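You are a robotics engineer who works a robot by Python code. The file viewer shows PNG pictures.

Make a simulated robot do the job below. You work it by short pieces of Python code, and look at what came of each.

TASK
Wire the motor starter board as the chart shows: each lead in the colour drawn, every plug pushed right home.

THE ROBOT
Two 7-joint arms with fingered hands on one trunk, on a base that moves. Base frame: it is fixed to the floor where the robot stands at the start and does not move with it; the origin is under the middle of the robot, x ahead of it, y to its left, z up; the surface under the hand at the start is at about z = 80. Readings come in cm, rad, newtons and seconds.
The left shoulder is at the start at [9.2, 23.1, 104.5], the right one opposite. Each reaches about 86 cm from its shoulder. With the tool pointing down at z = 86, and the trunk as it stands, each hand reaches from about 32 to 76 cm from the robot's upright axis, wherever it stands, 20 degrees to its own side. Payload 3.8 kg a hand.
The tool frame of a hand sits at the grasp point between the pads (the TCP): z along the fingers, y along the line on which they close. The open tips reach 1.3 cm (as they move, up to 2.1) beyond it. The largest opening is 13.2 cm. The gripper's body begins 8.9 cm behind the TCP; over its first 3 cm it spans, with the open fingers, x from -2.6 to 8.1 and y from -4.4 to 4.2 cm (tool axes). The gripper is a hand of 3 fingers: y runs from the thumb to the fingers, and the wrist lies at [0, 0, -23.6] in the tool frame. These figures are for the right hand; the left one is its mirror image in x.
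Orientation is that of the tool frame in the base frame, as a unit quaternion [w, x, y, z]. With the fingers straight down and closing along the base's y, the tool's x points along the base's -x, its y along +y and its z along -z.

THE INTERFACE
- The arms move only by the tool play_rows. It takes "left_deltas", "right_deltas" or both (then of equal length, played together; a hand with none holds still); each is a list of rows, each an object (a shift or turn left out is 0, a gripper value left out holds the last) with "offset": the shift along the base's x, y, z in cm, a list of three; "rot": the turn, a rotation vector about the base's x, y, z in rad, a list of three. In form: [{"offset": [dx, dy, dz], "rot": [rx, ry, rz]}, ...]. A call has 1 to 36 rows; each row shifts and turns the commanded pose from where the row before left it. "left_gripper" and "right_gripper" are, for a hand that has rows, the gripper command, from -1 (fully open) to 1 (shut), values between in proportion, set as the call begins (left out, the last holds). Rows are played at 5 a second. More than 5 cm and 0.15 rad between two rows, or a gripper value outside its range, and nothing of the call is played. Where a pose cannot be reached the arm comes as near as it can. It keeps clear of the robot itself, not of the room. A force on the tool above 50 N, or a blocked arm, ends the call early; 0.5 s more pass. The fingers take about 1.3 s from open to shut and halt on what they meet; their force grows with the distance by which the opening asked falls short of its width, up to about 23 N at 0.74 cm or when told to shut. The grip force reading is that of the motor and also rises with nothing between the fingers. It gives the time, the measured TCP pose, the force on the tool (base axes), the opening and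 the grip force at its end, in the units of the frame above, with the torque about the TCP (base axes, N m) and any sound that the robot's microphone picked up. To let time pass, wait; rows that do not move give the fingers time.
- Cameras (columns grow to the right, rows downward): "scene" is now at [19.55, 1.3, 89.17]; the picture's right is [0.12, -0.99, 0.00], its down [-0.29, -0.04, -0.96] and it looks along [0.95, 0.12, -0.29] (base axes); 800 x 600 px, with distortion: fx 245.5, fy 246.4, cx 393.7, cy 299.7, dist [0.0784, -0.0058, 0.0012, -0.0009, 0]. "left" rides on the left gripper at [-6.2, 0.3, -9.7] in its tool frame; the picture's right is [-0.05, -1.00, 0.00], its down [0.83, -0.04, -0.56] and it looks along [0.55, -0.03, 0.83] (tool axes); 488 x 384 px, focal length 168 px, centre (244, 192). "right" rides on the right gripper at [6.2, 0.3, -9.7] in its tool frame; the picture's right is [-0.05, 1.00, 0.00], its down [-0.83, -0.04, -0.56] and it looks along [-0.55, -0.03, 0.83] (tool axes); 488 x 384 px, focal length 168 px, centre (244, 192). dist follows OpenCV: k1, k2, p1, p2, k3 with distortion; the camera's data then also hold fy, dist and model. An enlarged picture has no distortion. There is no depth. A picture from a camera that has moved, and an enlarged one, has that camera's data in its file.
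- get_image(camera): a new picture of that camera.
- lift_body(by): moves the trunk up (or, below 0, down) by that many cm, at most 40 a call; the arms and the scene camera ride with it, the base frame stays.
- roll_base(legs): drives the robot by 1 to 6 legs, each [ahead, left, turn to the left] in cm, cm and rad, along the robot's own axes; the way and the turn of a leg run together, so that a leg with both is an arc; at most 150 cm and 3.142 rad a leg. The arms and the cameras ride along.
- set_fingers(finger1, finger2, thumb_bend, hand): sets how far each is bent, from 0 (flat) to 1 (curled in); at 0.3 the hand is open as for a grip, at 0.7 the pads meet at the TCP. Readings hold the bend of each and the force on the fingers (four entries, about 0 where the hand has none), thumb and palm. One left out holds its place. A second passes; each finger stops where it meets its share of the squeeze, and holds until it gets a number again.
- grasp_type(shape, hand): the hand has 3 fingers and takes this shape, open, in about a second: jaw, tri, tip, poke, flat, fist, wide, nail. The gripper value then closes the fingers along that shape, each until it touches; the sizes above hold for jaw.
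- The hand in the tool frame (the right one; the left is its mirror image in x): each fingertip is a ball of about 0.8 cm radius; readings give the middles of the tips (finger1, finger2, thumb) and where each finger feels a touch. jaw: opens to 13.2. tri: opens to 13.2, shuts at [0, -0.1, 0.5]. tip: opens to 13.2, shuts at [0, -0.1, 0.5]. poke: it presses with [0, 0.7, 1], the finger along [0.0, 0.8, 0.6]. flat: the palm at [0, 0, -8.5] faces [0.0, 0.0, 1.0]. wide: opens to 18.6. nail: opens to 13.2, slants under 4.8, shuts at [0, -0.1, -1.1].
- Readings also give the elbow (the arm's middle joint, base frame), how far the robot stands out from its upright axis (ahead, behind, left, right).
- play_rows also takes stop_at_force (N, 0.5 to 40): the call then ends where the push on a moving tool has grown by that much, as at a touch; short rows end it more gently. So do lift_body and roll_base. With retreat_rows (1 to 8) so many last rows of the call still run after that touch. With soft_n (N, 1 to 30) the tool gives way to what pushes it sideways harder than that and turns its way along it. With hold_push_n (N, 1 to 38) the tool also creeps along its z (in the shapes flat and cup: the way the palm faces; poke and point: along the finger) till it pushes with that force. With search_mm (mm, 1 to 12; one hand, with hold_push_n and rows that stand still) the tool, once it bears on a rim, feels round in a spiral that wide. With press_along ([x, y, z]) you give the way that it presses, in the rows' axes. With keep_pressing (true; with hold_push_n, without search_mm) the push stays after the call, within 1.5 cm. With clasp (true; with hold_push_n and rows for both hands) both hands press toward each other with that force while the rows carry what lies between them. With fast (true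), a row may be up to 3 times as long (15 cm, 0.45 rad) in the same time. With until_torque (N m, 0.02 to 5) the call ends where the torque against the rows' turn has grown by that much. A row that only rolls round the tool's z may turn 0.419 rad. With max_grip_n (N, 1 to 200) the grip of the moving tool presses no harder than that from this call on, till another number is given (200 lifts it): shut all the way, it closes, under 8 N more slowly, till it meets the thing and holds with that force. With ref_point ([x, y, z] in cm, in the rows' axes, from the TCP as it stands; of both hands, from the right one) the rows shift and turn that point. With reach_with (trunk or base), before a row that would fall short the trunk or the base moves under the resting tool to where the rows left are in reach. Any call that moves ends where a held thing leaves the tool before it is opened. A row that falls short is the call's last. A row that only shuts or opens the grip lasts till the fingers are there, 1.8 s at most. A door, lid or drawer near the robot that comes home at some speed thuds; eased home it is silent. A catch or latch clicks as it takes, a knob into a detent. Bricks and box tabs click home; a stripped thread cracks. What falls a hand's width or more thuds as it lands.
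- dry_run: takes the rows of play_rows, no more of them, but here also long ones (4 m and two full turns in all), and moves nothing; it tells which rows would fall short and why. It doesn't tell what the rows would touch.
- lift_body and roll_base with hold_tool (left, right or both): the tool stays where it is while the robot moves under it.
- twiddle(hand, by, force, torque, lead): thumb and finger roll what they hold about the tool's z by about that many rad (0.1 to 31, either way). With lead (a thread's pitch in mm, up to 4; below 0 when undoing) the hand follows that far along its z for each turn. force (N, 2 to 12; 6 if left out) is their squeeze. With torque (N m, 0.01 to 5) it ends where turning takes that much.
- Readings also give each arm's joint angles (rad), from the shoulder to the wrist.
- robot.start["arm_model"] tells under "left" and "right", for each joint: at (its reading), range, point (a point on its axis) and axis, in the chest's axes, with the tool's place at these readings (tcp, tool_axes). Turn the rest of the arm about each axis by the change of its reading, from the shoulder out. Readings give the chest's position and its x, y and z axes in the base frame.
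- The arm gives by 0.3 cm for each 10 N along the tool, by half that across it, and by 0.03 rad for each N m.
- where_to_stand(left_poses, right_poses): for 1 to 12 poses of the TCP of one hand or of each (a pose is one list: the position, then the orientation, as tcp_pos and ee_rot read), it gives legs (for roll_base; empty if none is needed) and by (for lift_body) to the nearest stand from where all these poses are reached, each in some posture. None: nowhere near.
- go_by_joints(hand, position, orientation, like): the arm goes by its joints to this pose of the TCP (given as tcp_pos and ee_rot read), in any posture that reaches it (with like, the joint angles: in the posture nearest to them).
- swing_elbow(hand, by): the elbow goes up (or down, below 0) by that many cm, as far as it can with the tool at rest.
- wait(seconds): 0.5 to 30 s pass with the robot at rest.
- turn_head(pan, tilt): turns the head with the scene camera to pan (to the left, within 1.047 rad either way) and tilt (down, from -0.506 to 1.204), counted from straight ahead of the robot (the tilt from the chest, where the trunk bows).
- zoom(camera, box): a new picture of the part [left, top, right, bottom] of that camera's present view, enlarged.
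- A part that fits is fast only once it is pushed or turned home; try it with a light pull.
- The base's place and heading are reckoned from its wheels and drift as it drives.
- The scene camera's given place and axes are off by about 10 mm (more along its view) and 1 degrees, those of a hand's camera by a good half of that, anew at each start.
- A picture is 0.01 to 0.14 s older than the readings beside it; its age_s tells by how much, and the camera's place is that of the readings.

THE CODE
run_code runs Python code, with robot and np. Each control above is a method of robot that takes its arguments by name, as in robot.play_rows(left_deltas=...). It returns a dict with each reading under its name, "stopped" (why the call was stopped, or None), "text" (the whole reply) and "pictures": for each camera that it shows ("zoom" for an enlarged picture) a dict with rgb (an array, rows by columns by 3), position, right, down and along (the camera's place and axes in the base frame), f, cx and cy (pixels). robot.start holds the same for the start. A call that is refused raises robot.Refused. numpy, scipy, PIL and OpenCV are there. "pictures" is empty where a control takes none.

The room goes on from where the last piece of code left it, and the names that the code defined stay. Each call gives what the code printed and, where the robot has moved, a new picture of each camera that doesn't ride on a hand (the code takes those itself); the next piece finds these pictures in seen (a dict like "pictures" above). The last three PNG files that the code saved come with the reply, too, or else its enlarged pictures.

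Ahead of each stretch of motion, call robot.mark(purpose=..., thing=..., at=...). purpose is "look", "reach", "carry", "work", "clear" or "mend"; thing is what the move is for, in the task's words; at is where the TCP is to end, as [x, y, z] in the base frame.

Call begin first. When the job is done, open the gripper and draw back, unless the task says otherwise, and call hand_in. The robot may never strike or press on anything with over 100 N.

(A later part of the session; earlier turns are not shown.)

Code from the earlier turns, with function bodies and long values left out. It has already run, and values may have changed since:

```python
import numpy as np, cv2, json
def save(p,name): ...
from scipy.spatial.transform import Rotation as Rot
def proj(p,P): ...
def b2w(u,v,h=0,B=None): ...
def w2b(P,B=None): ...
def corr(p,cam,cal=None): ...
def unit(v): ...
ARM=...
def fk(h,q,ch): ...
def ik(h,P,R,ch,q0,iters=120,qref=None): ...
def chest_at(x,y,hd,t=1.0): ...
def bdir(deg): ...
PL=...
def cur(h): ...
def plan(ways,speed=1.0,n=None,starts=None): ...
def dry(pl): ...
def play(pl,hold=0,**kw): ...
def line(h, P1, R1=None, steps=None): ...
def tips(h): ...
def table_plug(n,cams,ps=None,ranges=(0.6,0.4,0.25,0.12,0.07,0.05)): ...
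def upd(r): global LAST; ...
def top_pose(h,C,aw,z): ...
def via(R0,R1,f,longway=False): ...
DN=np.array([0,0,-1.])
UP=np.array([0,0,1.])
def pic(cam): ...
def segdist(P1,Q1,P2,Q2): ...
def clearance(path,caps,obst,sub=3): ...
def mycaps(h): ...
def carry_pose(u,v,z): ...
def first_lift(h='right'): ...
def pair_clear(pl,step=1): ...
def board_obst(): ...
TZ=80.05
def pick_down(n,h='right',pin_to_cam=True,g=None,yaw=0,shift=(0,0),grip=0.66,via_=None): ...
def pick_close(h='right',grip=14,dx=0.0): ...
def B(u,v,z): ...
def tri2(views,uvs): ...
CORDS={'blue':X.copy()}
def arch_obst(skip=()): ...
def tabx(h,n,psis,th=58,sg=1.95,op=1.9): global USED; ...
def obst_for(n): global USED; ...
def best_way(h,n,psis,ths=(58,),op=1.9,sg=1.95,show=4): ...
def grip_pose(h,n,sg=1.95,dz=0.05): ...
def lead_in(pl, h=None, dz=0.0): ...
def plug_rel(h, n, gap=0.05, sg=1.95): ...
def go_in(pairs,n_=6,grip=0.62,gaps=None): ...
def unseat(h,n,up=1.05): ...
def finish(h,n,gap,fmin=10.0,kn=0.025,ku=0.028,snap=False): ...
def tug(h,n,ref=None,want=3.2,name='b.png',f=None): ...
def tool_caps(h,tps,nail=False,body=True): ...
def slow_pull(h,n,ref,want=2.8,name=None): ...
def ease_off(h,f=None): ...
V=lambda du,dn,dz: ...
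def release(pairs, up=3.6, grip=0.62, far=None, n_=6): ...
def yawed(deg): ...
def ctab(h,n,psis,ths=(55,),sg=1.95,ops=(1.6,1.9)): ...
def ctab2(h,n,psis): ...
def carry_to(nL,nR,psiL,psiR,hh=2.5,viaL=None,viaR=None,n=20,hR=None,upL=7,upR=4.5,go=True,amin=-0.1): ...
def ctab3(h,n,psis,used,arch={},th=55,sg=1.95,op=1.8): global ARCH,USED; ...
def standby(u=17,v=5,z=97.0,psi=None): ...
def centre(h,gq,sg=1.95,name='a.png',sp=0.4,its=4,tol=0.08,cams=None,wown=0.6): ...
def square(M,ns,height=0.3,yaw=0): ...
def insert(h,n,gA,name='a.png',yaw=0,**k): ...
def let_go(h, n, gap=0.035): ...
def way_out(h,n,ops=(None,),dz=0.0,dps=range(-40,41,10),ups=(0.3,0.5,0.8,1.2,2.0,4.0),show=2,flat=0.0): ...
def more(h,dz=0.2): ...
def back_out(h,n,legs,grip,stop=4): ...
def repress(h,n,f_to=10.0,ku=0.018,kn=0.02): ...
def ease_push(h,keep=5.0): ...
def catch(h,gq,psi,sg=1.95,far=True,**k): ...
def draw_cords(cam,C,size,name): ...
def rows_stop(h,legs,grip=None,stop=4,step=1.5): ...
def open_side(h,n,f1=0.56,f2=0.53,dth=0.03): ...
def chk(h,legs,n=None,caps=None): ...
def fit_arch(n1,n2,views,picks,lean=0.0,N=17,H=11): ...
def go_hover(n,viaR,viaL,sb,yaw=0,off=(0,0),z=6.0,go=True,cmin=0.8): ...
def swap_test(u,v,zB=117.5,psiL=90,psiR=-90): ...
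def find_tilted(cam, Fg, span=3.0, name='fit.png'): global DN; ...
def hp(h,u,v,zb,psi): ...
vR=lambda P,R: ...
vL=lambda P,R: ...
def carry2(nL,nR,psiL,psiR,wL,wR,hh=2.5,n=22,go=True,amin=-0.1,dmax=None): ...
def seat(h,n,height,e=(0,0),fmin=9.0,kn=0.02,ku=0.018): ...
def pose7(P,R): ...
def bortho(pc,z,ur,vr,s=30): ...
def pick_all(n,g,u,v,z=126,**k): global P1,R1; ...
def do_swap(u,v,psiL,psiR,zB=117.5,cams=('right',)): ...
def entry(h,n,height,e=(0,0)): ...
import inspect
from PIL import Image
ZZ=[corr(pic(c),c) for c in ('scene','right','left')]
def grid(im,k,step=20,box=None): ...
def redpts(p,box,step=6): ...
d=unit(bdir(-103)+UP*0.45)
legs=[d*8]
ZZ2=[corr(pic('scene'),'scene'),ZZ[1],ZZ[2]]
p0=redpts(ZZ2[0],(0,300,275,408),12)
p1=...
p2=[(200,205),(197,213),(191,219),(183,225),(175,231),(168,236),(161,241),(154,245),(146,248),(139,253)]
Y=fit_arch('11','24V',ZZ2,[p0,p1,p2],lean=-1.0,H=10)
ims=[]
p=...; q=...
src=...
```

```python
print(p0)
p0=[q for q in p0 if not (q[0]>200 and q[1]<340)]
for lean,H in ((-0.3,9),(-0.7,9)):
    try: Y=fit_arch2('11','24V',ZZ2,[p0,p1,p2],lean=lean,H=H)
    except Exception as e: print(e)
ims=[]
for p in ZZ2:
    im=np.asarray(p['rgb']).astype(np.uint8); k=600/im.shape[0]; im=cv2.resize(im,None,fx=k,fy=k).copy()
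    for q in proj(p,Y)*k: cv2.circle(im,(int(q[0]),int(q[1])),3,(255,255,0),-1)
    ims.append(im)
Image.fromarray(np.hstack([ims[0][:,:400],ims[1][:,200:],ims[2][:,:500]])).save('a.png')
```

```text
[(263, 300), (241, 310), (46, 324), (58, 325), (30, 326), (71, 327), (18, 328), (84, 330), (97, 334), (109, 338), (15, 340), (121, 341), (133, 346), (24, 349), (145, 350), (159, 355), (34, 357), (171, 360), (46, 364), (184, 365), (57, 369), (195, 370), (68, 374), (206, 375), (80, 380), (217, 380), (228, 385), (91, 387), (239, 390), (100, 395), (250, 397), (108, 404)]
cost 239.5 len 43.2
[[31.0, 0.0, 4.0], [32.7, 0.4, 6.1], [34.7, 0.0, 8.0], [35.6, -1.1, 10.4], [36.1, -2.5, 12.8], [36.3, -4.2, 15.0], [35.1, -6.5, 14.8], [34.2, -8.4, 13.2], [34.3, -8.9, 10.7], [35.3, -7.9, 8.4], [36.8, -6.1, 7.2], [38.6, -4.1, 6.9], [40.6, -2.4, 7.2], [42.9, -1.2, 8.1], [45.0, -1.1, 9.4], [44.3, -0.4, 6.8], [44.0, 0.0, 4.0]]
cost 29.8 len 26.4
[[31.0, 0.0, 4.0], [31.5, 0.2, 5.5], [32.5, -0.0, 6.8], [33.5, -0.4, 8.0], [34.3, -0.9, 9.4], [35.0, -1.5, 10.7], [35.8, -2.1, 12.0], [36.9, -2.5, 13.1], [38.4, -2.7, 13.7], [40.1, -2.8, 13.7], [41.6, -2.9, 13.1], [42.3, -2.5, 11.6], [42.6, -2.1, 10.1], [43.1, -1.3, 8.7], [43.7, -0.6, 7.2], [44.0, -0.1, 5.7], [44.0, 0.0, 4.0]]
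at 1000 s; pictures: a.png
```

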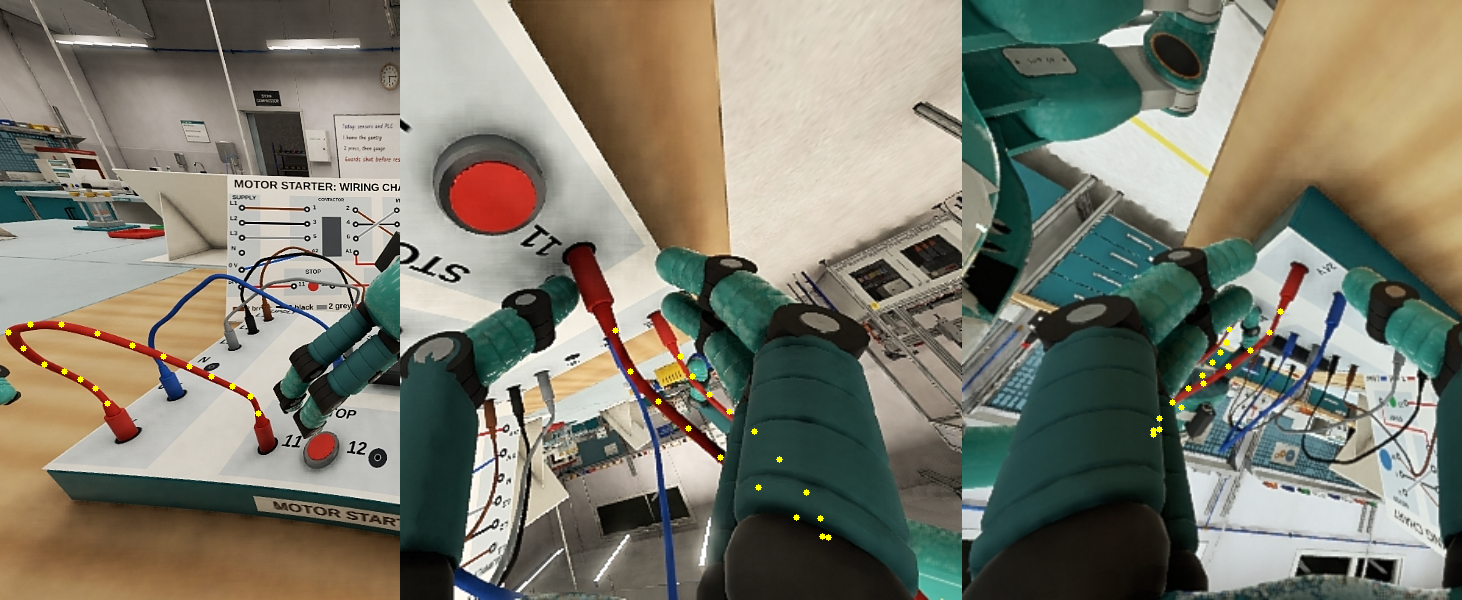

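```python
CORDS['red1']=Y
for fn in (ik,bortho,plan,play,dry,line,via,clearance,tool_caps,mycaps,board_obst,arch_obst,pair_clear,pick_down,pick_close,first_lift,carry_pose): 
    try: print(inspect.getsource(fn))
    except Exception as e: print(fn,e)
print({k:(w2b(np.r_[v[0],80]).round(1),np.round(v[1],2)) for k,v in PL.items()})
```

```text
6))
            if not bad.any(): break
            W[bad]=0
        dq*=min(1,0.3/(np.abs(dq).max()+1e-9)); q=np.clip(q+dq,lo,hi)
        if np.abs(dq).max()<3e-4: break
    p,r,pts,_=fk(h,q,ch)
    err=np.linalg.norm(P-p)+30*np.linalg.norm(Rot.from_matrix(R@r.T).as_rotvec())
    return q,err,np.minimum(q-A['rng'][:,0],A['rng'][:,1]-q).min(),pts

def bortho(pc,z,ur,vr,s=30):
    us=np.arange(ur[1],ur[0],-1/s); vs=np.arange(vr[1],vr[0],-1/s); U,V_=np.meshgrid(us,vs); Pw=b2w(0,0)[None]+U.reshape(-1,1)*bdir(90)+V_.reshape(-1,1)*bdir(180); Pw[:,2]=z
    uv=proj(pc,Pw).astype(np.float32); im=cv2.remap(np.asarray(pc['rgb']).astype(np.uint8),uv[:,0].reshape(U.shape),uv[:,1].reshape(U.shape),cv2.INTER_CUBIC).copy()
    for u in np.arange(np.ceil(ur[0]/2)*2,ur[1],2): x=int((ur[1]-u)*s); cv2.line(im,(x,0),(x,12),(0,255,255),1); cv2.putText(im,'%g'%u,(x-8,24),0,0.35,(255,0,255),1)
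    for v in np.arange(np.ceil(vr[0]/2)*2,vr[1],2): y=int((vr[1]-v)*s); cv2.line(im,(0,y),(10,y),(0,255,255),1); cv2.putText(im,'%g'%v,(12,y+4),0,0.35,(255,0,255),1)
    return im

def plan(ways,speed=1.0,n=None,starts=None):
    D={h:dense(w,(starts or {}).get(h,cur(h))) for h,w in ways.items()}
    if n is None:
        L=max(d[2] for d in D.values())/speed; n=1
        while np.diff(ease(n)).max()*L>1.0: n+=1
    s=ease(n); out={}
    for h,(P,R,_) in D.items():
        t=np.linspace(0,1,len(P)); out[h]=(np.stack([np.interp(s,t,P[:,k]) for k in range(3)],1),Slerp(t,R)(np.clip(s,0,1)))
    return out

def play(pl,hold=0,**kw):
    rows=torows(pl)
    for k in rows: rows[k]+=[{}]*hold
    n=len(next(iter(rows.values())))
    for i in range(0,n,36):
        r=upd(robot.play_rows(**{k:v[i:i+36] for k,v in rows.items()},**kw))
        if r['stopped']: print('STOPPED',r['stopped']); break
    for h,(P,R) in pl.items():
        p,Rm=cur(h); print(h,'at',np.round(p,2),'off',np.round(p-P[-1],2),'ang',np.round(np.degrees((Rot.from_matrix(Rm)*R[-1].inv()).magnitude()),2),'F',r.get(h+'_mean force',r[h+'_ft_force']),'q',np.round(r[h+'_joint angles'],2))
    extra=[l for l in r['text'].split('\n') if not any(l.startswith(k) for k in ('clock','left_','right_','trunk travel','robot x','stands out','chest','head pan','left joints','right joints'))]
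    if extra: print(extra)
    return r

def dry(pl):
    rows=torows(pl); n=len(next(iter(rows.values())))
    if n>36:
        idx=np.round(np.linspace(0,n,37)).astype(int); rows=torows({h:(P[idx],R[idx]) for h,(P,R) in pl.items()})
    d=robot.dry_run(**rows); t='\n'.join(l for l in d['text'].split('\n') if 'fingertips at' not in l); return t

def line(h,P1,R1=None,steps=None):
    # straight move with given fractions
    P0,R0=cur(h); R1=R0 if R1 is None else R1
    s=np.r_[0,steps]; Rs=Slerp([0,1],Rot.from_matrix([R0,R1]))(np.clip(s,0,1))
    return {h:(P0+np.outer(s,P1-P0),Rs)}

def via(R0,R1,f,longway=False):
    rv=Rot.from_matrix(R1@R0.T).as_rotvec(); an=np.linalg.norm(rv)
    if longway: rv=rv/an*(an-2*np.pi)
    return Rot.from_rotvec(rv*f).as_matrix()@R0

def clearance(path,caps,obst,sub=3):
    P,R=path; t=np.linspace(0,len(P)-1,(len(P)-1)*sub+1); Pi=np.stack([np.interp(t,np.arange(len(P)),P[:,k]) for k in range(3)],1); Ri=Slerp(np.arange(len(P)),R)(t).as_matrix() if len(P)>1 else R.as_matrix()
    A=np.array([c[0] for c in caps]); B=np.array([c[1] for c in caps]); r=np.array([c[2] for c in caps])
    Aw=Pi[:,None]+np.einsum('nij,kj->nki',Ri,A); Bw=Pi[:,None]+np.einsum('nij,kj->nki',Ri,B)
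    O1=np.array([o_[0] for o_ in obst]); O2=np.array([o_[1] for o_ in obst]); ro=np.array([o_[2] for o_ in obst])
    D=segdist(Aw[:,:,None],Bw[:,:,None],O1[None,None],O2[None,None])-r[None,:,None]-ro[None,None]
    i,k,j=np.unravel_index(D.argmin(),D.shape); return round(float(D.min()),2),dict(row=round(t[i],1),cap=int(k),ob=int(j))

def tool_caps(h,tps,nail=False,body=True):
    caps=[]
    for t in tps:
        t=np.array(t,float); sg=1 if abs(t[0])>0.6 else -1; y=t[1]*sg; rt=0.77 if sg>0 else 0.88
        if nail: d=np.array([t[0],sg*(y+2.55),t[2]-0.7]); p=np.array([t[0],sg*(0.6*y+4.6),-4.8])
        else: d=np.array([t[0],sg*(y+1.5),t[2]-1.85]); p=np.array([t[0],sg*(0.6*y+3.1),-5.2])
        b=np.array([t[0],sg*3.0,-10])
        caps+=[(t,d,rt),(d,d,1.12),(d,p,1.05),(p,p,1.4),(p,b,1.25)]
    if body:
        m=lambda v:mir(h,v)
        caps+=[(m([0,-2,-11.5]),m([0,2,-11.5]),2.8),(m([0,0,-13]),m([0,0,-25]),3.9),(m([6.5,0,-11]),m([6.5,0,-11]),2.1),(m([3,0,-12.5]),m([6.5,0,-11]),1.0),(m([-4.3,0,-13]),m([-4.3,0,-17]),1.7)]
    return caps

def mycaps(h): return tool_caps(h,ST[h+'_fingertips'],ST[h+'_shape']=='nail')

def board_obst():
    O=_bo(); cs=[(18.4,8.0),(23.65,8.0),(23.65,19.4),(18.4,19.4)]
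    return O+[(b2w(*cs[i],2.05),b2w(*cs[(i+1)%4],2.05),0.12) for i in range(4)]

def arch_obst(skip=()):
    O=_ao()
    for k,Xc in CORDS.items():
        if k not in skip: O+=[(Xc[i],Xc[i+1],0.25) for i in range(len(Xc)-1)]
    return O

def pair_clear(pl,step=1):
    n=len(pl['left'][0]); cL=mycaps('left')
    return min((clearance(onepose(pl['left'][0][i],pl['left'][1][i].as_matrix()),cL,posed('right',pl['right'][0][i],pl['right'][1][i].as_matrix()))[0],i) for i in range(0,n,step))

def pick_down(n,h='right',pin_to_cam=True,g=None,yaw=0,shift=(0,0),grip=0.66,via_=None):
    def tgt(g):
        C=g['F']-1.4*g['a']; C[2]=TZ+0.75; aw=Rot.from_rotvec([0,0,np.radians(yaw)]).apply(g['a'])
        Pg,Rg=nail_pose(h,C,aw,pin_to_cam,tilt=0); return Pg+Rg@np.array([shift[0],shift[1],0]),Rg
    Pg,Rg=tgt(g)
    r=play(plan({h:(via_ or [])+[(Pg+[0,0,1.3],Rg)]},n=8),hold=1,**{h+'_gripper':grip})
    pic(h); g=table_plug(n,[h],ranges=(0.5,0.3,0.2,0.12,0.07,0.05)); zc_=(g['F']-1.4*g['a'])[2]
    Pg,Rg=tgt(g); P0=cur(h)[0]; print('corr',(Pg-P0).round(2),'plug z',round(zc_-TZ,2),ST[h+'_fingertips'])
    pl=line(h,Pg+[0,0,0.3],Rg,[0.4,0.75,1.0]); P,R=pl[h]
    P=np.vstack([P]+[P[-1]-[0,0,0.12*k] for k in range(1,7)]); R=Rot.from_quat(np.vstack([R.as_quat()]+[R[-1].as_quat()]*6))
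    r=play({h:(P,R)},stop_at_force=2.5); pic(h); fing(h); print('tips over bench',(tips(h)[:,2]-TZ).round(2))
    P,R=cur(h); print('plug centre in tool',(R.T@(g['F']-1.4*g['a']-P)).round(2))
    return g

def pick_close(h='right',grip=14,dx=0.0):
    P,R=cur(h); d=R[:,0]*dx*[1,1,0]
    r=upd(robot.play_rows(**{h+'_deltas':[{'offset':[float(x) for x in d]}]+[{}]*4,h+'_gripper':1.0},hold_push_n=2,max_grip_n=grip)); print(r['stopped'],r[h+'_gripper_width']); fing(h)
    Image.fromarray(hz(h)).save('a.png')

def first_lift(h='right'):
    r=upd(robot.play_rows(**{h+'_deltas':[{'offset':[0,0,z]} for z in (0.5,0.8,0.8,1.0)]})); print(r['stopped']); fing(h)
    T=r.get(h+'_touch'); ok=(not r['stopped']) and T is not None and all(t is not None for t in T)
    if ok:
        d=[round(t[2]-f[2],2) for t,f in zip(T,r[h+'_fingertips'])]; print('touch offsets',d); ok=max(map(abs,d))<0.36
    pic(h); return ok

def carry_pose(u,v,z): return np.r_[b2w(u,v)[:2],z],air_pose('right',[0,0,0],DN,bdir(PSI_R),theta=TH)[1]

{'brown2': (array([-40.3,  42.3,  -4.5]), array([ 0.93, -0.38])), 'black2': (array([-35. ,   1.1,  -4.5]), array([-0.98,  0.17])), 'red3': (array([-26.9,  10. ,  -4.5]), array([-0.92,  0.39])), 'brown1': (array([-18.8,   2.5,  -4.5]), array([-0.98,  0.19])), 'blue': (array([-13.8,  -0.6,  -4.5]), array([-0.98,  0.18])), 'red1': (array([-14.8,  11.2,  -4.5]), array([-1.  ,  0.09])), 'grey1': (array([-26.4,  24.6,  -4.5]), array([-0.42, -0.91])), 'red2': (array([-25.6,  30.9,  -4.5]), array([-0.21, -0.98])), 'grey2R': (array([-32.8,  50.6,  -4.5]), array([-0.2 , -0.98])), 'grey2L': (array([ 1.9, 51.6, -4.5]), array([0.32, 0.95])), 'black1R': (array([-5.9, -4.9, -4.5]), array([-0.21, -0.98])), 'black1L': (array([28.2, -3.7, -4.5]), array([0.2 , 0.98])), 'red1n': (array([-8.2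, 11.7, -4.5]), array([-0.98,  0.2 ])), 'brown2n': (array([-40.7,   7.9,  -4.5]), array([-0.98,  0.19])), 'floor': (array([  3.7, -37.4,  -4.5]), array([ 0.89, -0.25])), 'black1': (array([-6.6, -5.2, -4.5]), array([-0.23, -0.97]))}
at 1000 s; pictures: none, as the robot has not moved
```

```python
print({k:LAST[k] for k in LAST if 'chest' in k or 'trunk' in k or 'robot' in k or 'head' in k or 'stands' in k})
print(LAST['text'])
Z=robot.zoom(camera='scene',box=[440,230,800,500])['pictures']['zoom']
Image.fromarray(np.asarray(Z['rgb']).astype(np.uint8)).save('a.png')
```

```text
{'trunk travel left (down, up)': [-47.3, 0.8], 'robot x, y, heading': [10.19, 41.8, -0.187], 'stands out': [42.4, 28.0, 62.4, 41.9], 'chest position': [8.71, 42.01, 117.76], 'chest axes': [[0.9697, -0.1828, -0.1622], [0.1853, 0.9827, 0.0001], [0.1593, -0.0301, 0.9868]], 'head pan, tilt': [0.101, 0.45]}
clock: 999.8
left_tcp_pos: [49.32, 70.18, 89.54]
left_ee_rot: [0.25, 0.829, -0.48, 0.142]
left_ft_force: [-0.3, -0.6, -0.4]
left_torque: [0.03, -0.03, 0.04]
left_gripper_width: 3.92
left_finger_force: 0.0
left_shape: fingers
left_bend: [0.5, 0.47, 0.68]
left_finger forces: [0.0, 0.1, 0.0, 0.1, 0.1, 0.1]
left_fingertips: [[-1.25, 4.13, 0.49], [1.19, 4.53, 0.54], [0.01, -1.17, 0.37]]
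left_joint angles: [0.625, 1.834, -0.942, 1.99, -0.815, 0.803, 0.67]
left_elbow: [26.57, 94.97, 124.84]
right_tcp_pos: [47.6, 41.64, 89.67]
right_ee_rot: [0.171, -0.372, 0.881, 0.236]
right_ft_force: [0.4, 0.5, -0.2]
right_torque: [0.02, 0.01, -0.02]
right_gripper_width: 3.83
right_finger_force: 0.0
right_shape: fingers
right_bend: [0.5, 0.47, 0.69]
right_finger forces: [0.0, 0.0, 0.1, 0.0, 0.0, 0.1]
right_fingertips: [[1.25, 4.12, 0.44], [-1.23, 4.65, 0.45], [-0.06, -1.17, 0.41]]
right_joint angles: [1.412, 0.745, -1.351, 1.988, 1.342, -0.869, -1.014]
right_elbow: [35.28, 0.71, 113.17]
right joints allow a turn about the tool's z of: [4.712, -2.094]
trunk travel left (down, up): [-47.3, 0.8]
robot x, y, heading: [10.19, 41.8, -0.187]
stands out: [42.4, 28.0, 62.4, 41.9]
chest position: [8.71, 42.01, 117.76]
chest axes: [[0.9697, -0.1828, -0.1622], [0.1853, 0.9827, 0.0001], [0.1593, -0.0301, 0.9868]]
head pan, tilt: [0.101, 0.45]
stops so far: 1, the hardest at 54 N
at 1000 s; pictures: a.png
```

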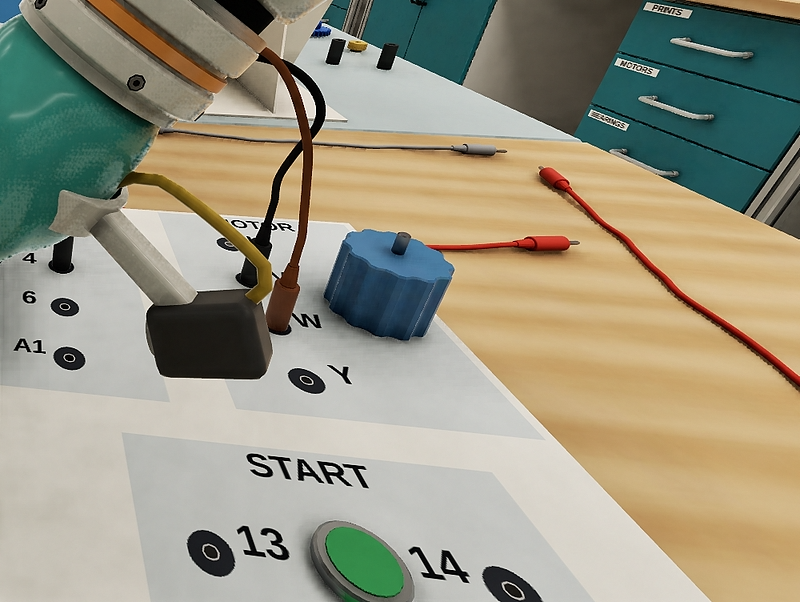

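```python
bx,by_,bh=LAST['robot x, y, heading']
print('base in board',w2b(np.r_[bx,by_,80]).round(1))
for t in (1,0.5,0):
    ch=chest_at(bx,by_,bh,t); print(t,'shoulder',w2b(fk('right',LAST['right_joint angles'],ch)[2][1]).round(1))
print(ARM['right']['rng'])
def rake_pose(u,v,th,psi,z=TZ+0.85,tip=(1.2,0.9,-1.1)):
    # psi: direction from the tips to the wrist (0 = toward robot, negative = to the right)
    d=bdir(psi); t=np.radians(th); zt=DN*np.cos(t)-d*np.sin(t); x=d*np.cos(t)+DN*np.sin(t)
    R=np.stack([x,np.cross(zt,x),zt],1); return np.r_[b2w(u,v)[:2],z]-R@np.array(tip),R
def quat(R): q=Rot.from_matrix(R).as_quat(); return [float(q[3]),float(q[0]),float(q[1]),float(q[2])]
for th in (35,40,45,50):
  for psi in (0,-20):
    P,R=rake_pose(1.8,53.8,th,psi)
    w=robot.where_to_stand(right_poses=[[float(x) for x in P]+quat(R)])
    print(th,psi,w.get('legs'),w.get('by'),[round(ik('right',P,R,chest_at(bx,by_,bh,t),[0.5,1.5,-1.3,0.5,1.3,-0.5,-1.0])[1],1) for t in (0.6,0.3,0,-0.3)])
print(w['text'])
```

```text
base in board [ 17.2 -34.3  -4.5]
1 shoulder [ -6.6 -30.8  34.4]
0.5 shoulder [ -6.6 -27.5  25.8]
0 shoulder [ -6.6 -24.4  17.3]
[[-1.15192  2.96706]
 [-0.40143  2.56563]
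 [-2.56563  2.56563]
 [ 0.03491  2.51327]
 [-2.86234  2.86234]
 [-2.00713  2.00713]
 [-3.00197  3.00197]]
35 0 [[15.0, 0.0, 0.0], [0.0, 0.0, 0.262]] -10.0 [np.float64(14.3), np.float64(9.5), np.float64(5.6), np.float64(2.9)]
35 -20 [[15.0, 0.0, 0.0], [0.0, 0.0, 0.262]] -10.0 [np.float64(15.2), np.float64(10.7), np.float64(6.3), np.float64(3.0)]
40 0 [[15.0, 0.0, 0.0], [0.0, 0.0, 0.262]] -10.0 [np.float64(13.5), np.float64(8.3), np.float64(3.4), np.float64(0.5)]
40 -20 [[15.0, 0.0, 0.0], [0.0, 0.0, 0.262]] -10.0 [np.float64(13.1), np.float64(9.6), np.float64(4.0), np.float64(2.0)]
45 0 [[7.5, 0.0, 0.0], [0.0, 0.0, 0.262]] -20.0 [np.float64(9.7), np.float64(7.0), np.float64(1.9), np.float64(0.0)]
45 -20 [[15.0, 0.0, 0.0], [0.0, 0.0, 0.262]] -10.0 [np.float64(14.9), np.float64(8.1), np.float64(3.6), np.float64(0.0)]
50 0 [[15.0, 7.5, 0.0]] -10.0 [np.float64(6.6), np.float64(3.6), np.float64(0.0), np.float64(0.0)]
50 -20 [[7.5, 0.0, 0.0], [0.0, 0.0, 0.262]] -20.0 [np.float64(11.0), np.float64(7.5), np.float64(1.5), np.float64(0.0)]
legs: [[7.5, 0.0, 0.0], [0.0, 0.0, 0.262]]
by: -20.0
at 1000 s; pictures: scene
```

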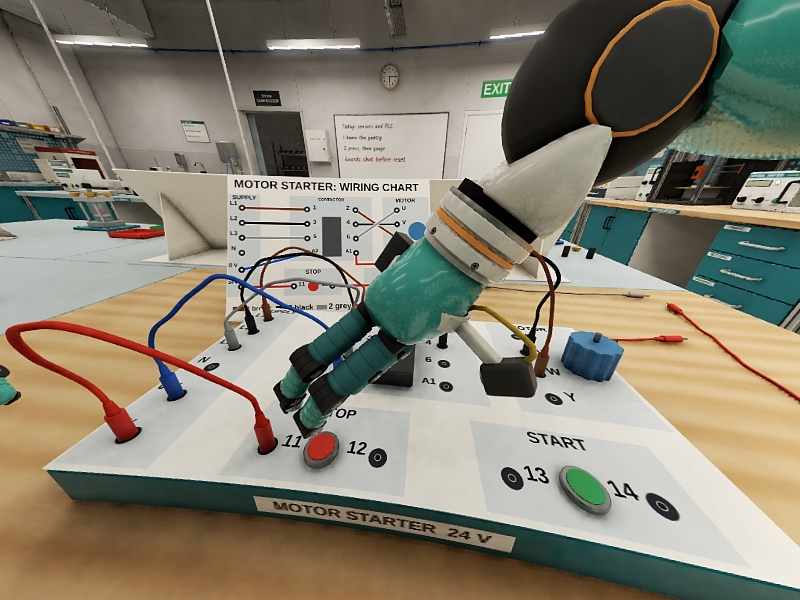

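```python
THING='grey lead'
P0,R0=cur('right')
Pa,Ra=rake_pose(-12,31,50,-25,z=TZ+25)
ways=[(B(12,-1,94),via(R0,Ra,0.1)),(B(-4,2,99),via(R0,Ra,0.35)),(B(-13,15,103),via(R0,Ra,0.75)),(Pa,Ra)]
pl=plan({'right':ways}); print(len(pl['right'][0]),dry(pl))
print(clearance(pl['right'],mycaps('right'),board_obst()),clearance(pl['right'],mycaps('right'),arch_obst()))
def arm_path(h,pl,ch,q0):
    q=np.array(q0); out=[]
    for P,R in zip(pl[h][0],pl[h][1].as_matrix()):
        q,e,m,pts=ik(h,P,R,ch,q,iters=40); out.append((q,e,m,pts))
    return out
def arm_clear(pts,O,r=(6,5.5)):
    O1=np.array([o[0] for o in O]); O2=np.array([o[1] for o in O]); ro=np.array([o[2] for o in O])
    return min(float((segdist(a[None],b[None],O1,O2)-rr-ro).min()) for a,b,rr in ((pts[1],pts[3],r[0]),(pts[3],pts[5],r[1])))
ap=arm_path('right',pl,chest_at(bx,by_,bh,1),LAST['right_joint angles'])
for q,e,m,pts in ap[::4]+ap[-1:]: print(q.round(2),round(e,2),round(m,2),w2b(pts[3]).round(0),round(arm_clear(pts,arch_obst()+board_obst()),1))
q=ap[-1][0]; ch0=chest_at(bx,by_,bh,-0.05)
print('links',np.linalg.norm(pts[1]-pts[3]),np.linalg.norm(pts[3]-pts[5]))
for (u,v,th,ps,z) in ((-12,31,50,-25,9),(-8,45,52,-22,7),(0.6,55,54,-20,3.5),(0.6,54.2,54,-20,0.85),(-1,46,48,-25,0.85),(-7,37,35,-35,0.85)):
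    P,R=rake_pose(u,v,th,ps,z=TZ+z,tip=(1.2,1.9,-1.0)); q,e,m,pts=ik('right',P,R,ch0,q); print(q.round(2),round(e,2),round(m,2),w2b(pts[3]).round(0),w2b(pts[5]).round(0),round(arm_clear(pts,arch_obst()+board_obst()),1))
P,R=top_pose('right',b2w(-6.5,35.5),bdir(52),TZ-0.4); q,e,m,pts=ik('right',P,R,ch0,q); print(q.round(2),round(e,2),round(m,2),w2b(pts[3]).round(0),w2b(pts[5]).round(0),round(arm_clear(pts,arch_obst()+board_obst()),1))
```

```text
20 every row is in reach
(2.89, {'row': np.float64(0.0), 'cap': 5, 'ob': 50}) (3.32, {'row': np.float64(0.0), 'cap': 5, 'ob': 78})
[ 1.38  0.74 -1.33  2.    1.32 -0.89 -1.  ] 0.0 0.51 [-19.  -1.  28.] 9.5
[ 1.26  1.12 -1.19  2.32  1.33 -0.91 -1.01] 0.0 0.19 [-29.  -8.  31.] 15.9
[ 1.04  1.63 -0.96  2.4   1.63 -0.76 -1.35] 0.0 0.12 [-37. -21.  38.] 25.4
[ 0.9   1.73 -0.79  2.15  1.75 -0.68 -1.54] 0.0 0.37 [-38. -24.  39.] 29.9
[ 1.05  1.4  -0.76  1.75  1.5  -0.82 -1.45] 0.0 0.76 [-35. -16.  34.] 28.2
[ 1.17  1.22 -0.8   1.51  1.4  -0.85 -1.46] 0.0 1.0 [-32. -11.  32.] 27.2
links 32.37142676344852 29.908778103319978
[ 1.31  1.53 -0.58  1.78  1.41 -0.83 -1.34] 0.0 0.73 [-35.  -9.  16.] [-21.  17.  20.] 16.7
[ 1.62  1.07 -0.7   1.19  1.25 -0.88 -1.53] 0.0 1.13 [-25.   2.  12.] [-16.  30.  17.] 13.0
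[ 2.01  0.49 -0.96  0.08  1.68 -0.65 -2.13] 1.25 0.04 [-5.  9. 16.] [-7. 38. 13.] 3.4
[ 1.94  0.52 -0.82  0.19  1.49 -0.62 -2.06] 0.1 0.15 [-7.  8. 14.] [-7. 38. 11.] 3.1
[ 1.7   0.92 -0.89  1.07  1.25 -0.81 -1.51] 0.0 1.03 [-21.   5.  11.] [-9. 32. 12.] 7.2
[ 1.63  1.15 -0.86  1.3   1.48 -1.07 -1.7 ] 0.0 0.94 [-27.   1.  13.] [-15.  28.  16.] 12.4
[ 2.02  0.86 -1.29  0.82  1.59 -1.58 -0.24] 0.0 0.42 [-16.   7.  18.] [-6. 36. 19.] 10.8
at 1000 s; pictures: scene
```

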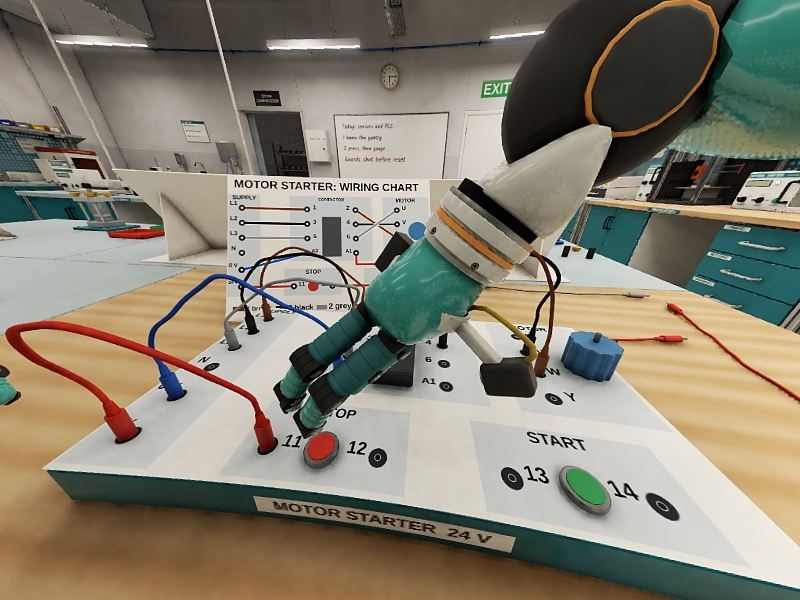

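```python
TIP=(1.25,4.12,0.44)
for t in (-0.05,-0.2):
  ch0=chest_at(bx,by_,bh,t)
  for th,ps in ((50,-5),(53,-5),(53,-15),(55,-12)):
    q=np.array([1.62,1.07,-0.7,1.19,1.25,-0.88,-1.53]); out=[]
    for (u,v,z) in ((-3,47,4.5),(0.3,53.3,3.0),(0.5,54,0.85),(-1,46,0.85)):
        P,R=rake_pose(u,v,th,ps,z=TZ+z,tip=TIP); q,e,m,pts=ik('right',P,R,ch0,q); out.append((round(q[3],2),round(e,1),round(arm_clear(pts,arch_obst()+board_obst()),1)))
    print(t,th,ps,np.array(out).tolist())
```

```text
-0.05 50 -5 [[1.26, 0.0, 8.8], [0.75, 0.0, 5.6], [0.64, 0.0, 4.1], [1.31, 0.0, 5.7]]
-0.05 53 -5 [[1.3, 0.0, 8.2], [0.83, 0.0, 5.2], [0.74, 0.0, 3.8], [1.35, 0.0, 5.0]]
-0.05 53 -15 [[1.21, 0.0, 9.7], [0.69, 0.0, 5.9], [0.56, 0.0, 4.3], [1.27, 0.0, 6.8]]
-0.05 55 -12 [[1.27, 0.0, 9.0], [0.79, 0.0, 5.6], [0.69, 0.0, 4.1], [1.32, 0.0, 5.9]]
-0.2 50 -5 [[1.31, 0.0, 8.8], [0.86, 0.0, 5.3], [0.78, 0.0, 3.9], [1.37, 0.0, 5.7]]
-0.2 53 -5 [[1.36, 0.0, 8.1], [0.93, 0.0, 5.0], [0.86, 0.0, 3.6], [1.42, 0.0, 4.9]]
-0.2 53 -15 [[1.27, 0.0, 9.6], [0.81, 0.0, 5.7], [0.72, 0.0, 4.3], [1.34, 0.0, 6.8]]
-0.2 55 -12 [[1.33, 0.0, 8.9], [0.9, 0.0, 5.4], [0.82, 0.0, 4.1], [1.39, 0.0, 5.8]]
at 1000 s; pictures: none, as the robot has not moved
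```

```python
Pa,Ra=rake_pose(-9,31,50,-18,z=TZ+26,tip=TIP)
ways=[(B(12,-1,94),via(R0,Ra,0.1)),(B(-3,2,99),via(R0,Ra,0.35)),(B(-12,15,104),via(R0,Ra,0.75)),(Pa,Ra)]
pl=plan({'right':ways}); t=dry(pl); print(t,clearance(pl['right'],mycaps('right'),board_obst()),clearance(pl['right'],mycaps('right'),arch_obst()))
assert 'every row' in t
robot.mark(purpose='reach',thing='grey lead at the far edge of the bench',at=[float(x) for x in rake_pose(0.5,54,50,-10,tip=TIP)[0]])
r=play(pl)
assert not r['stopped']
r=upd(robot.lift_body(by=-16,hold_tool='left')); print(r['text'])
save(pic('right'),'a.png')
```

```text
every row is in reach (2.89, {'row': np.float64(0.0), 'cap': 5, 'ob': 50}) (3.32, {'row': np.float64(0.0), 'cap': 5, 'ob': 78})
right at [ 69.83  -0.57 107.2 ] off [-0.31 -0.11 -0.09] ang 0.48 F [-0.4, 0.5, -0.9] q [ 1.46  1.34 -1.19  1.57  1.39 -0.73 -1.18]
['stops so far: 1, the hardest at 54 N']
clock: 1007.1
left_tcp_pos: [49.41, 70.41, 89.57]
left_ee_rot: [0.249, 0.828, -0.481, 0.143]
left_ft_force: [-0.2, -1.0, 0.2]
left_torque: [0.02, -0.01, 0.01]
left_gripper_width: 3.94
left_finger_force: 0.1
left_shape: fingers
left_bend: [0.5, 0.47, 0.68]
left_finger forces: [0.0, 0.0, 0.0, 0.0, 0.1, 0.1]
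left_fingertips: [[-1.25, 4.13, 0.49], [1.19, 4.53, 0.54], [0.01, -1.17, 0.37]]
left_joint angles: [1.07, 2.555, -0.955, 2.171, -0.211, 1.007, 0.34]
left_elbow: [23.38, 86.12, 123.4]
right_tcp_pos: [70.0, -0.61, 91.26]
right_ee_rot: [0.42, -0.052, 0.906, 0.025]
right_ft_force: [-0.1, -0.2, -0.3]
right_torque: [0.04, -0.03, -0.01]
right_gripper_width: 3.83
right_finger_force: 0.1
right_shape: fingers
right_bend: [0.5, 0.47, 0.69]
right_finger forces: [0.0, 0.0, 0.0, 0.0, 0.0, 0.0]
right_fingertips: [[1.25, 4.12, 0.44], [-1.23, 4.65, 0.45], [-0.06, -1.17, 0.41]]
right_joint angles: [1.337, 1.491, -0.531, 1.834, 1.248, -0.969, -1.114]
right_elbow: [24.76, -14.02, 100.71]
trunk travel left (down, up): [-31.3, 16.8]
robot x, y, heading: [10.19, 41.8, -0.187]
stands out: [69.1, 28.6, 54.7, 59.2]
chest position: [14.87, 40.85, 101.46]
chest axes: [[0.8366, -0.1577, -0.5246], [0.1853, 0.9827, 0.0001], [0.5155, -0.0972, 0.8513]]
head pan, tilt: [0.101, 0.45]
stops so far: 1, the hardest at 54 N
at 1007 s; pictures: scene, a.png
```

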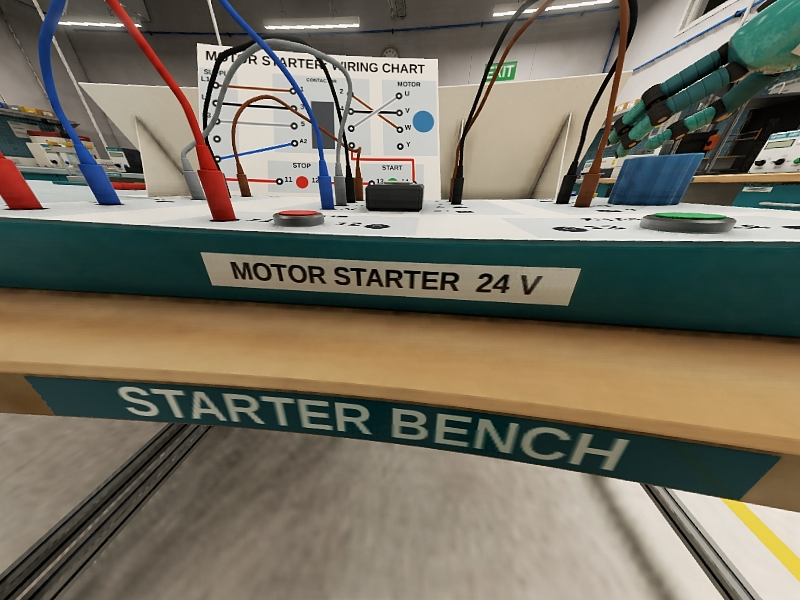

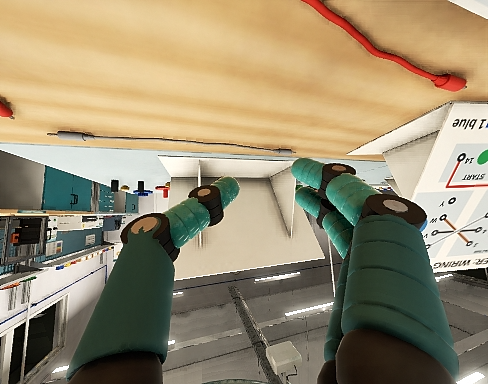

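```python
p=pic('right')
Z=robot.zoom(camera='right',box=[235,115,325,186])['pictures']['zoom']
Image.fromarray(np.asarray(Z['rgb']).astype(np.uint8)).resize((976,768),Image.BICUBIC).save('a.png')
C=B(1.9,51.6,TZ+0.6); print(proj(Z,np.array([C,B(4.9,51.6,TZ+0.6)]))*2)
Image.fromarray(bortho(corr(p,'right'),TZ+0.3,(-40,16),(24,62),s=18)).save('b.png')
```

```text
[[539.66816346 380.96166101]
 [675.27640437 390.30028321]]
at 1007 s; pictures: a.png, b.png
```

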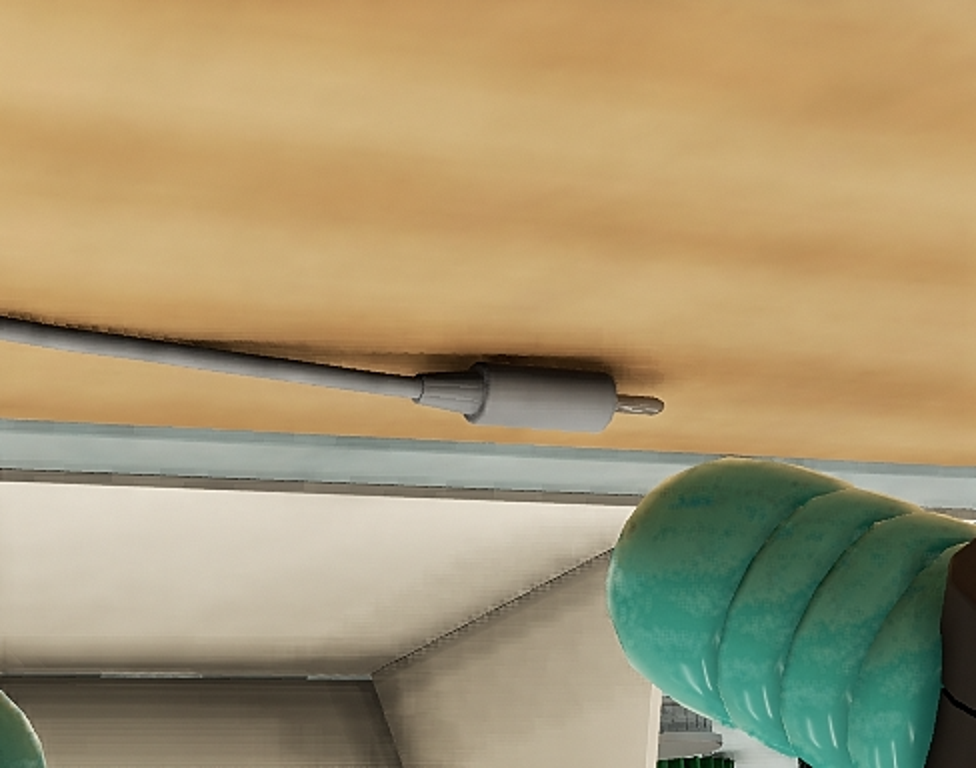

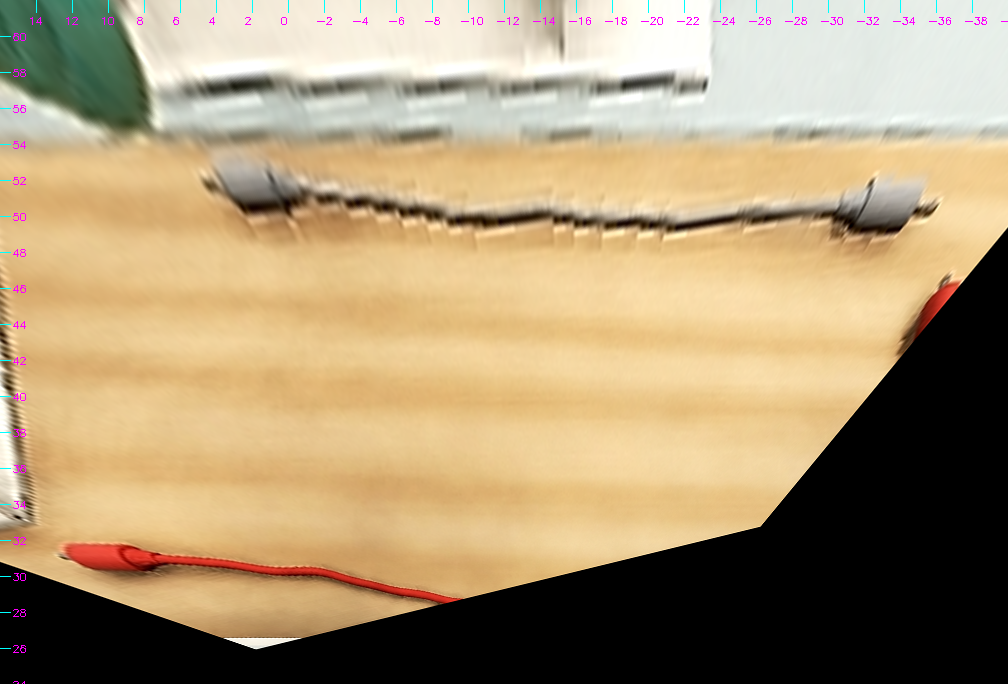

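```python
g=table_plug('grey2L',['right'],ranges=(0.6,0.4,0.25,0.12,0.07,0.05)); Cb=w2b(g['F']-1.4*g['a']); print(Cb, np.degrees(np.arctan2(g['a']@bdir(90),g['a']@bdir(0))))
CH=(np.array(LAST['chest position']),np.array(LAST['chest axes']).T)
print(CH, chest_at(bx,by_,bh,-0.05))
ways=[rake_pose(-4,42,50,-13,z=TZ+7,tip=TIP),rake_pose(0.3,52.0,50,-10,z=TZ+3.4,tip=TIP)]
pl=plan({'right':ways},n=14); t=dry(pl); print(t)
ap=arm_path('right',pl,CH,LAST['right_joint angles'])
for q,e,m,pts in ap[::3]+ap[-1:]: print(q.round(2),round(e,2),round(m,2),w2b(pts[3]).round(0),round(arm_clear(pts,arch_obst()+board_obst()),1))
pl2=plan({'right':ways+[rake_pose(0.5,54.0,50,-10,z=TZ+2.2,tip=TIP),rake_pose(0.5,54.0,50,-10,z=TZ+0.5,tip=TIP)]},n=20); print(dry(pl2))
```

```text
grey2L F [91.33 11.46 80.95] a [0.37  0.929 0.025] [63] 0.87
[ 1.6348933  50.94570597 -3.58296688] 100.64015435808504
(array([ 14.87,  40.85, 101.46]), array([[ 8.366e-01,  1.853e-01,  5.155e-01],
       [-1.577e-01,  9.827e-01, -9.720e-02],
       [-5.246e-01,  1.000e-04,  8.513e-01]])) (array([ 15.77638122,  40.74299711, 101.711     ]), array([[ 0.83287561,  0.18591204,  0.5213012 ],
       [-0.15758894,  0.98256639, -0.09863574],
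       [-0.53055061,  0.        ,  0.84765326]]))
every row is in reach
[ 1.35  1.49 -0.54  1.83  1.25 -0.97 -1.11] 0.0 0.68 [-35.  -9.  16.] 16.7
[ 1.47  1.36 -0.64  1.71  1.16 -1.   -1.1 ] 0.0 0.8 [-32.  -5.  15.] 15.0
[ 1.59  1.19 -0.75  1.51  1.07 -0.99 -1.1 ] 0.0 1.0 [-28.  -1.  13.] 12.7
[ 1.69  1.02 -0.81  1.25  1.01 -0.95 -1.15] 0.0 1.05 [-23.   3.  13.] 10.3
[ 1.8   0.82 -0.85  0.9   1.   -0.87 -1.27] 0.0 0.86 [-17.   6.  13.] 7.3
[ 1.84  0.74 -0.85  0.73  1.02 -0.83 -1.34] 0.0 0.7 [-14.   6.  13.] 6.2
every row is in reach
at 1007 s; pictures: scene, fit.png
```

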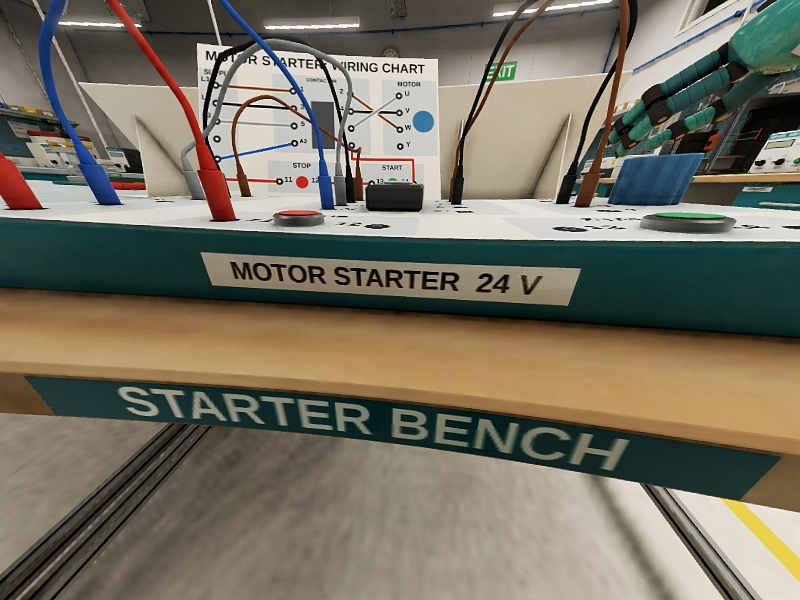

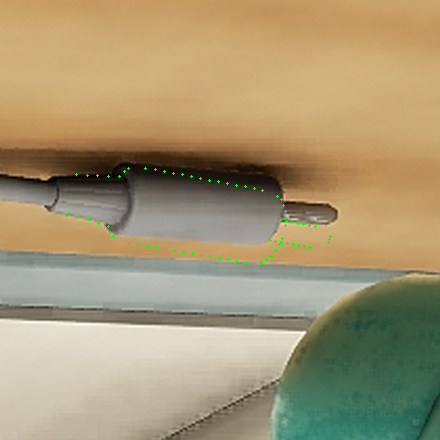

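```python
PL['grey2L']=(B(1.8,51.7,80)[:2],bdir(100)[:2])
r=play(pl,hold=1); 
print([w2b(t).round(1) for t in tips('right')])
p=pic('right'); Z=robot.zoom(camera='right',box=[190,90,370,232])['pictures']['zoom']
Image.fromarray(np.asarray(Z['rgb']).astype(np.uint8)).resize((976,768),Image.BICUBIC).save('a.png'); save(p,'b.png')
```

```text
right at [91.82  4.28 84.46] off [-0.15 -0.24 -0.23] ang 0.39 F [0.4, 0.1, 0.6] q [ 1.81  0.72 -0.76  0.75  0.96 -0.86 -1.36]
['stops so far: 1, the hardest at 54 N']
[array([ 0. , 51.9, -1.3]), array([ 0.8, 53.4,  0.6]), array([-5. , 53.6, -0.3])]
at 1011 s; pictures: scene, a.png, b.png
```

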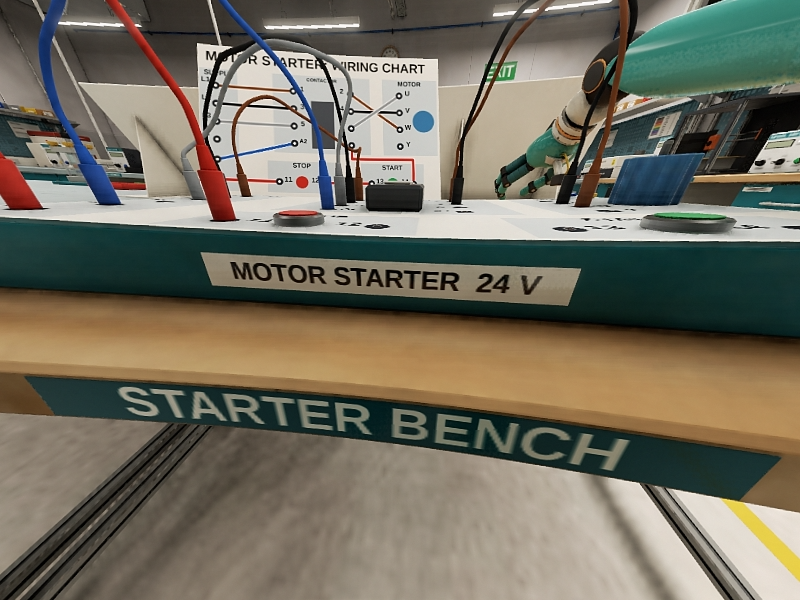

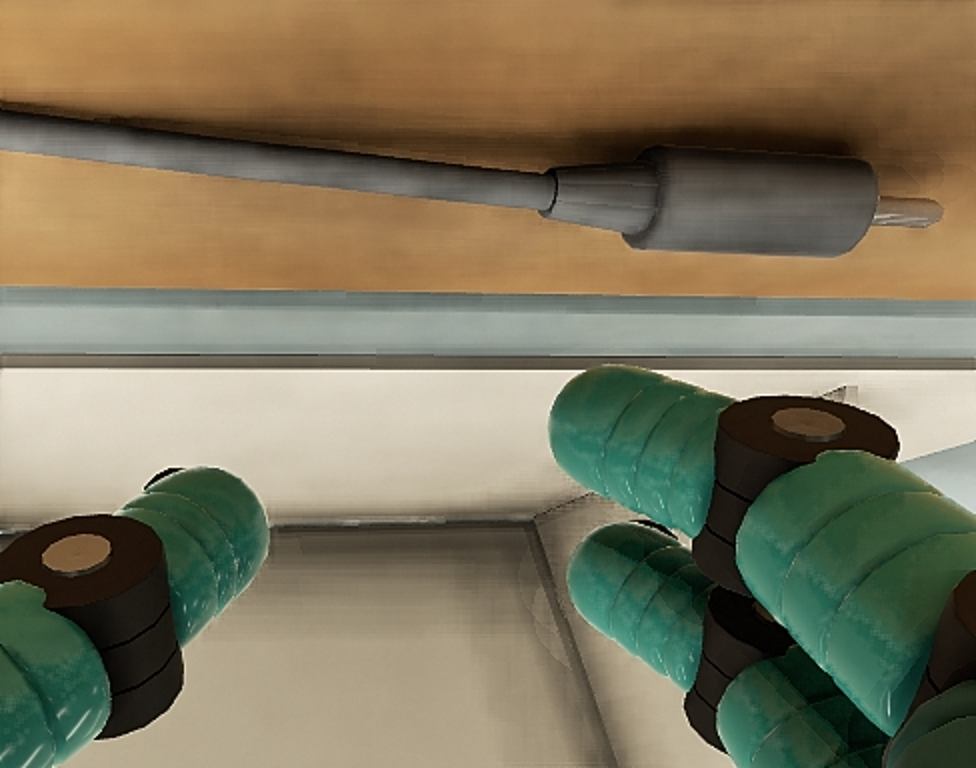

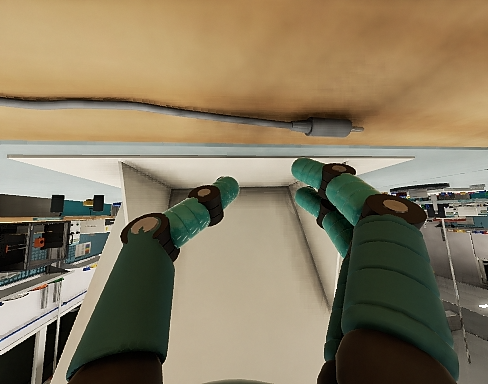

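```python
Zc=corr(Z,'right')
def hit(p,px,z):
    d=np.array(p['along'])+np.array(p['right'])*(px[0]-p['cx'])/p['f']+np.array(p['down'])*(px[1]-p['cy'])/p['f']; C=np.array(p['position']); return C+d*(z-C[2])/d[2]
for dz in (0.45,0.59,0.75):
    a_=hit(Zc,(943/2,213/2),TZ+dz); b_=hit(Zc,(548/2,193/2),TZ+dz); print(dz,w2b(a_).round(2),w2b(b_).round(2),np.linalg.norm(a_-b_).round(2))
print('edge',w2b(hit(Zc,(300,146.5),TZ)).round(1),'plate',w2b(hit(Zc,(300,177),TZ)).round(1))
a_=hit(Zc,(943/2,213/2),TZ+0.59); b_=hit(Zc,(548/2,193/2),TZ+0.59); a=unit(a_-b_); PL['grey2L']=((b_+a*2.6)[:2],a[:2])
g=table_plug('grey2L',['right'],ranges=(0.2,0.12,0.07,0.05)); print(w2b(g['F']-1.4*g['a']))
```

```text
0.45 [ 4.92 51.74 -4.  ] [-0.52 51.55 -4.  ] 5.45
0.59 [ 4.67 51.49 -3.86] [-0.64 51.3  -3.86] 5.31
0.75 [ 4.37 51.21 -3.7 ] [-0.77 51.02 -3.7 ] 5.15
edge [ 2.1 55.4 -4.4] plate [ 3.5 58.2 -4.4]
grey2L F [91.96 11.85 80.47] a [0.226 0.974 0.003] [70] 0.37
[ 2.11393037 51.70255938 -4.03398698]
at 1011 s; pictures: fit.png
```

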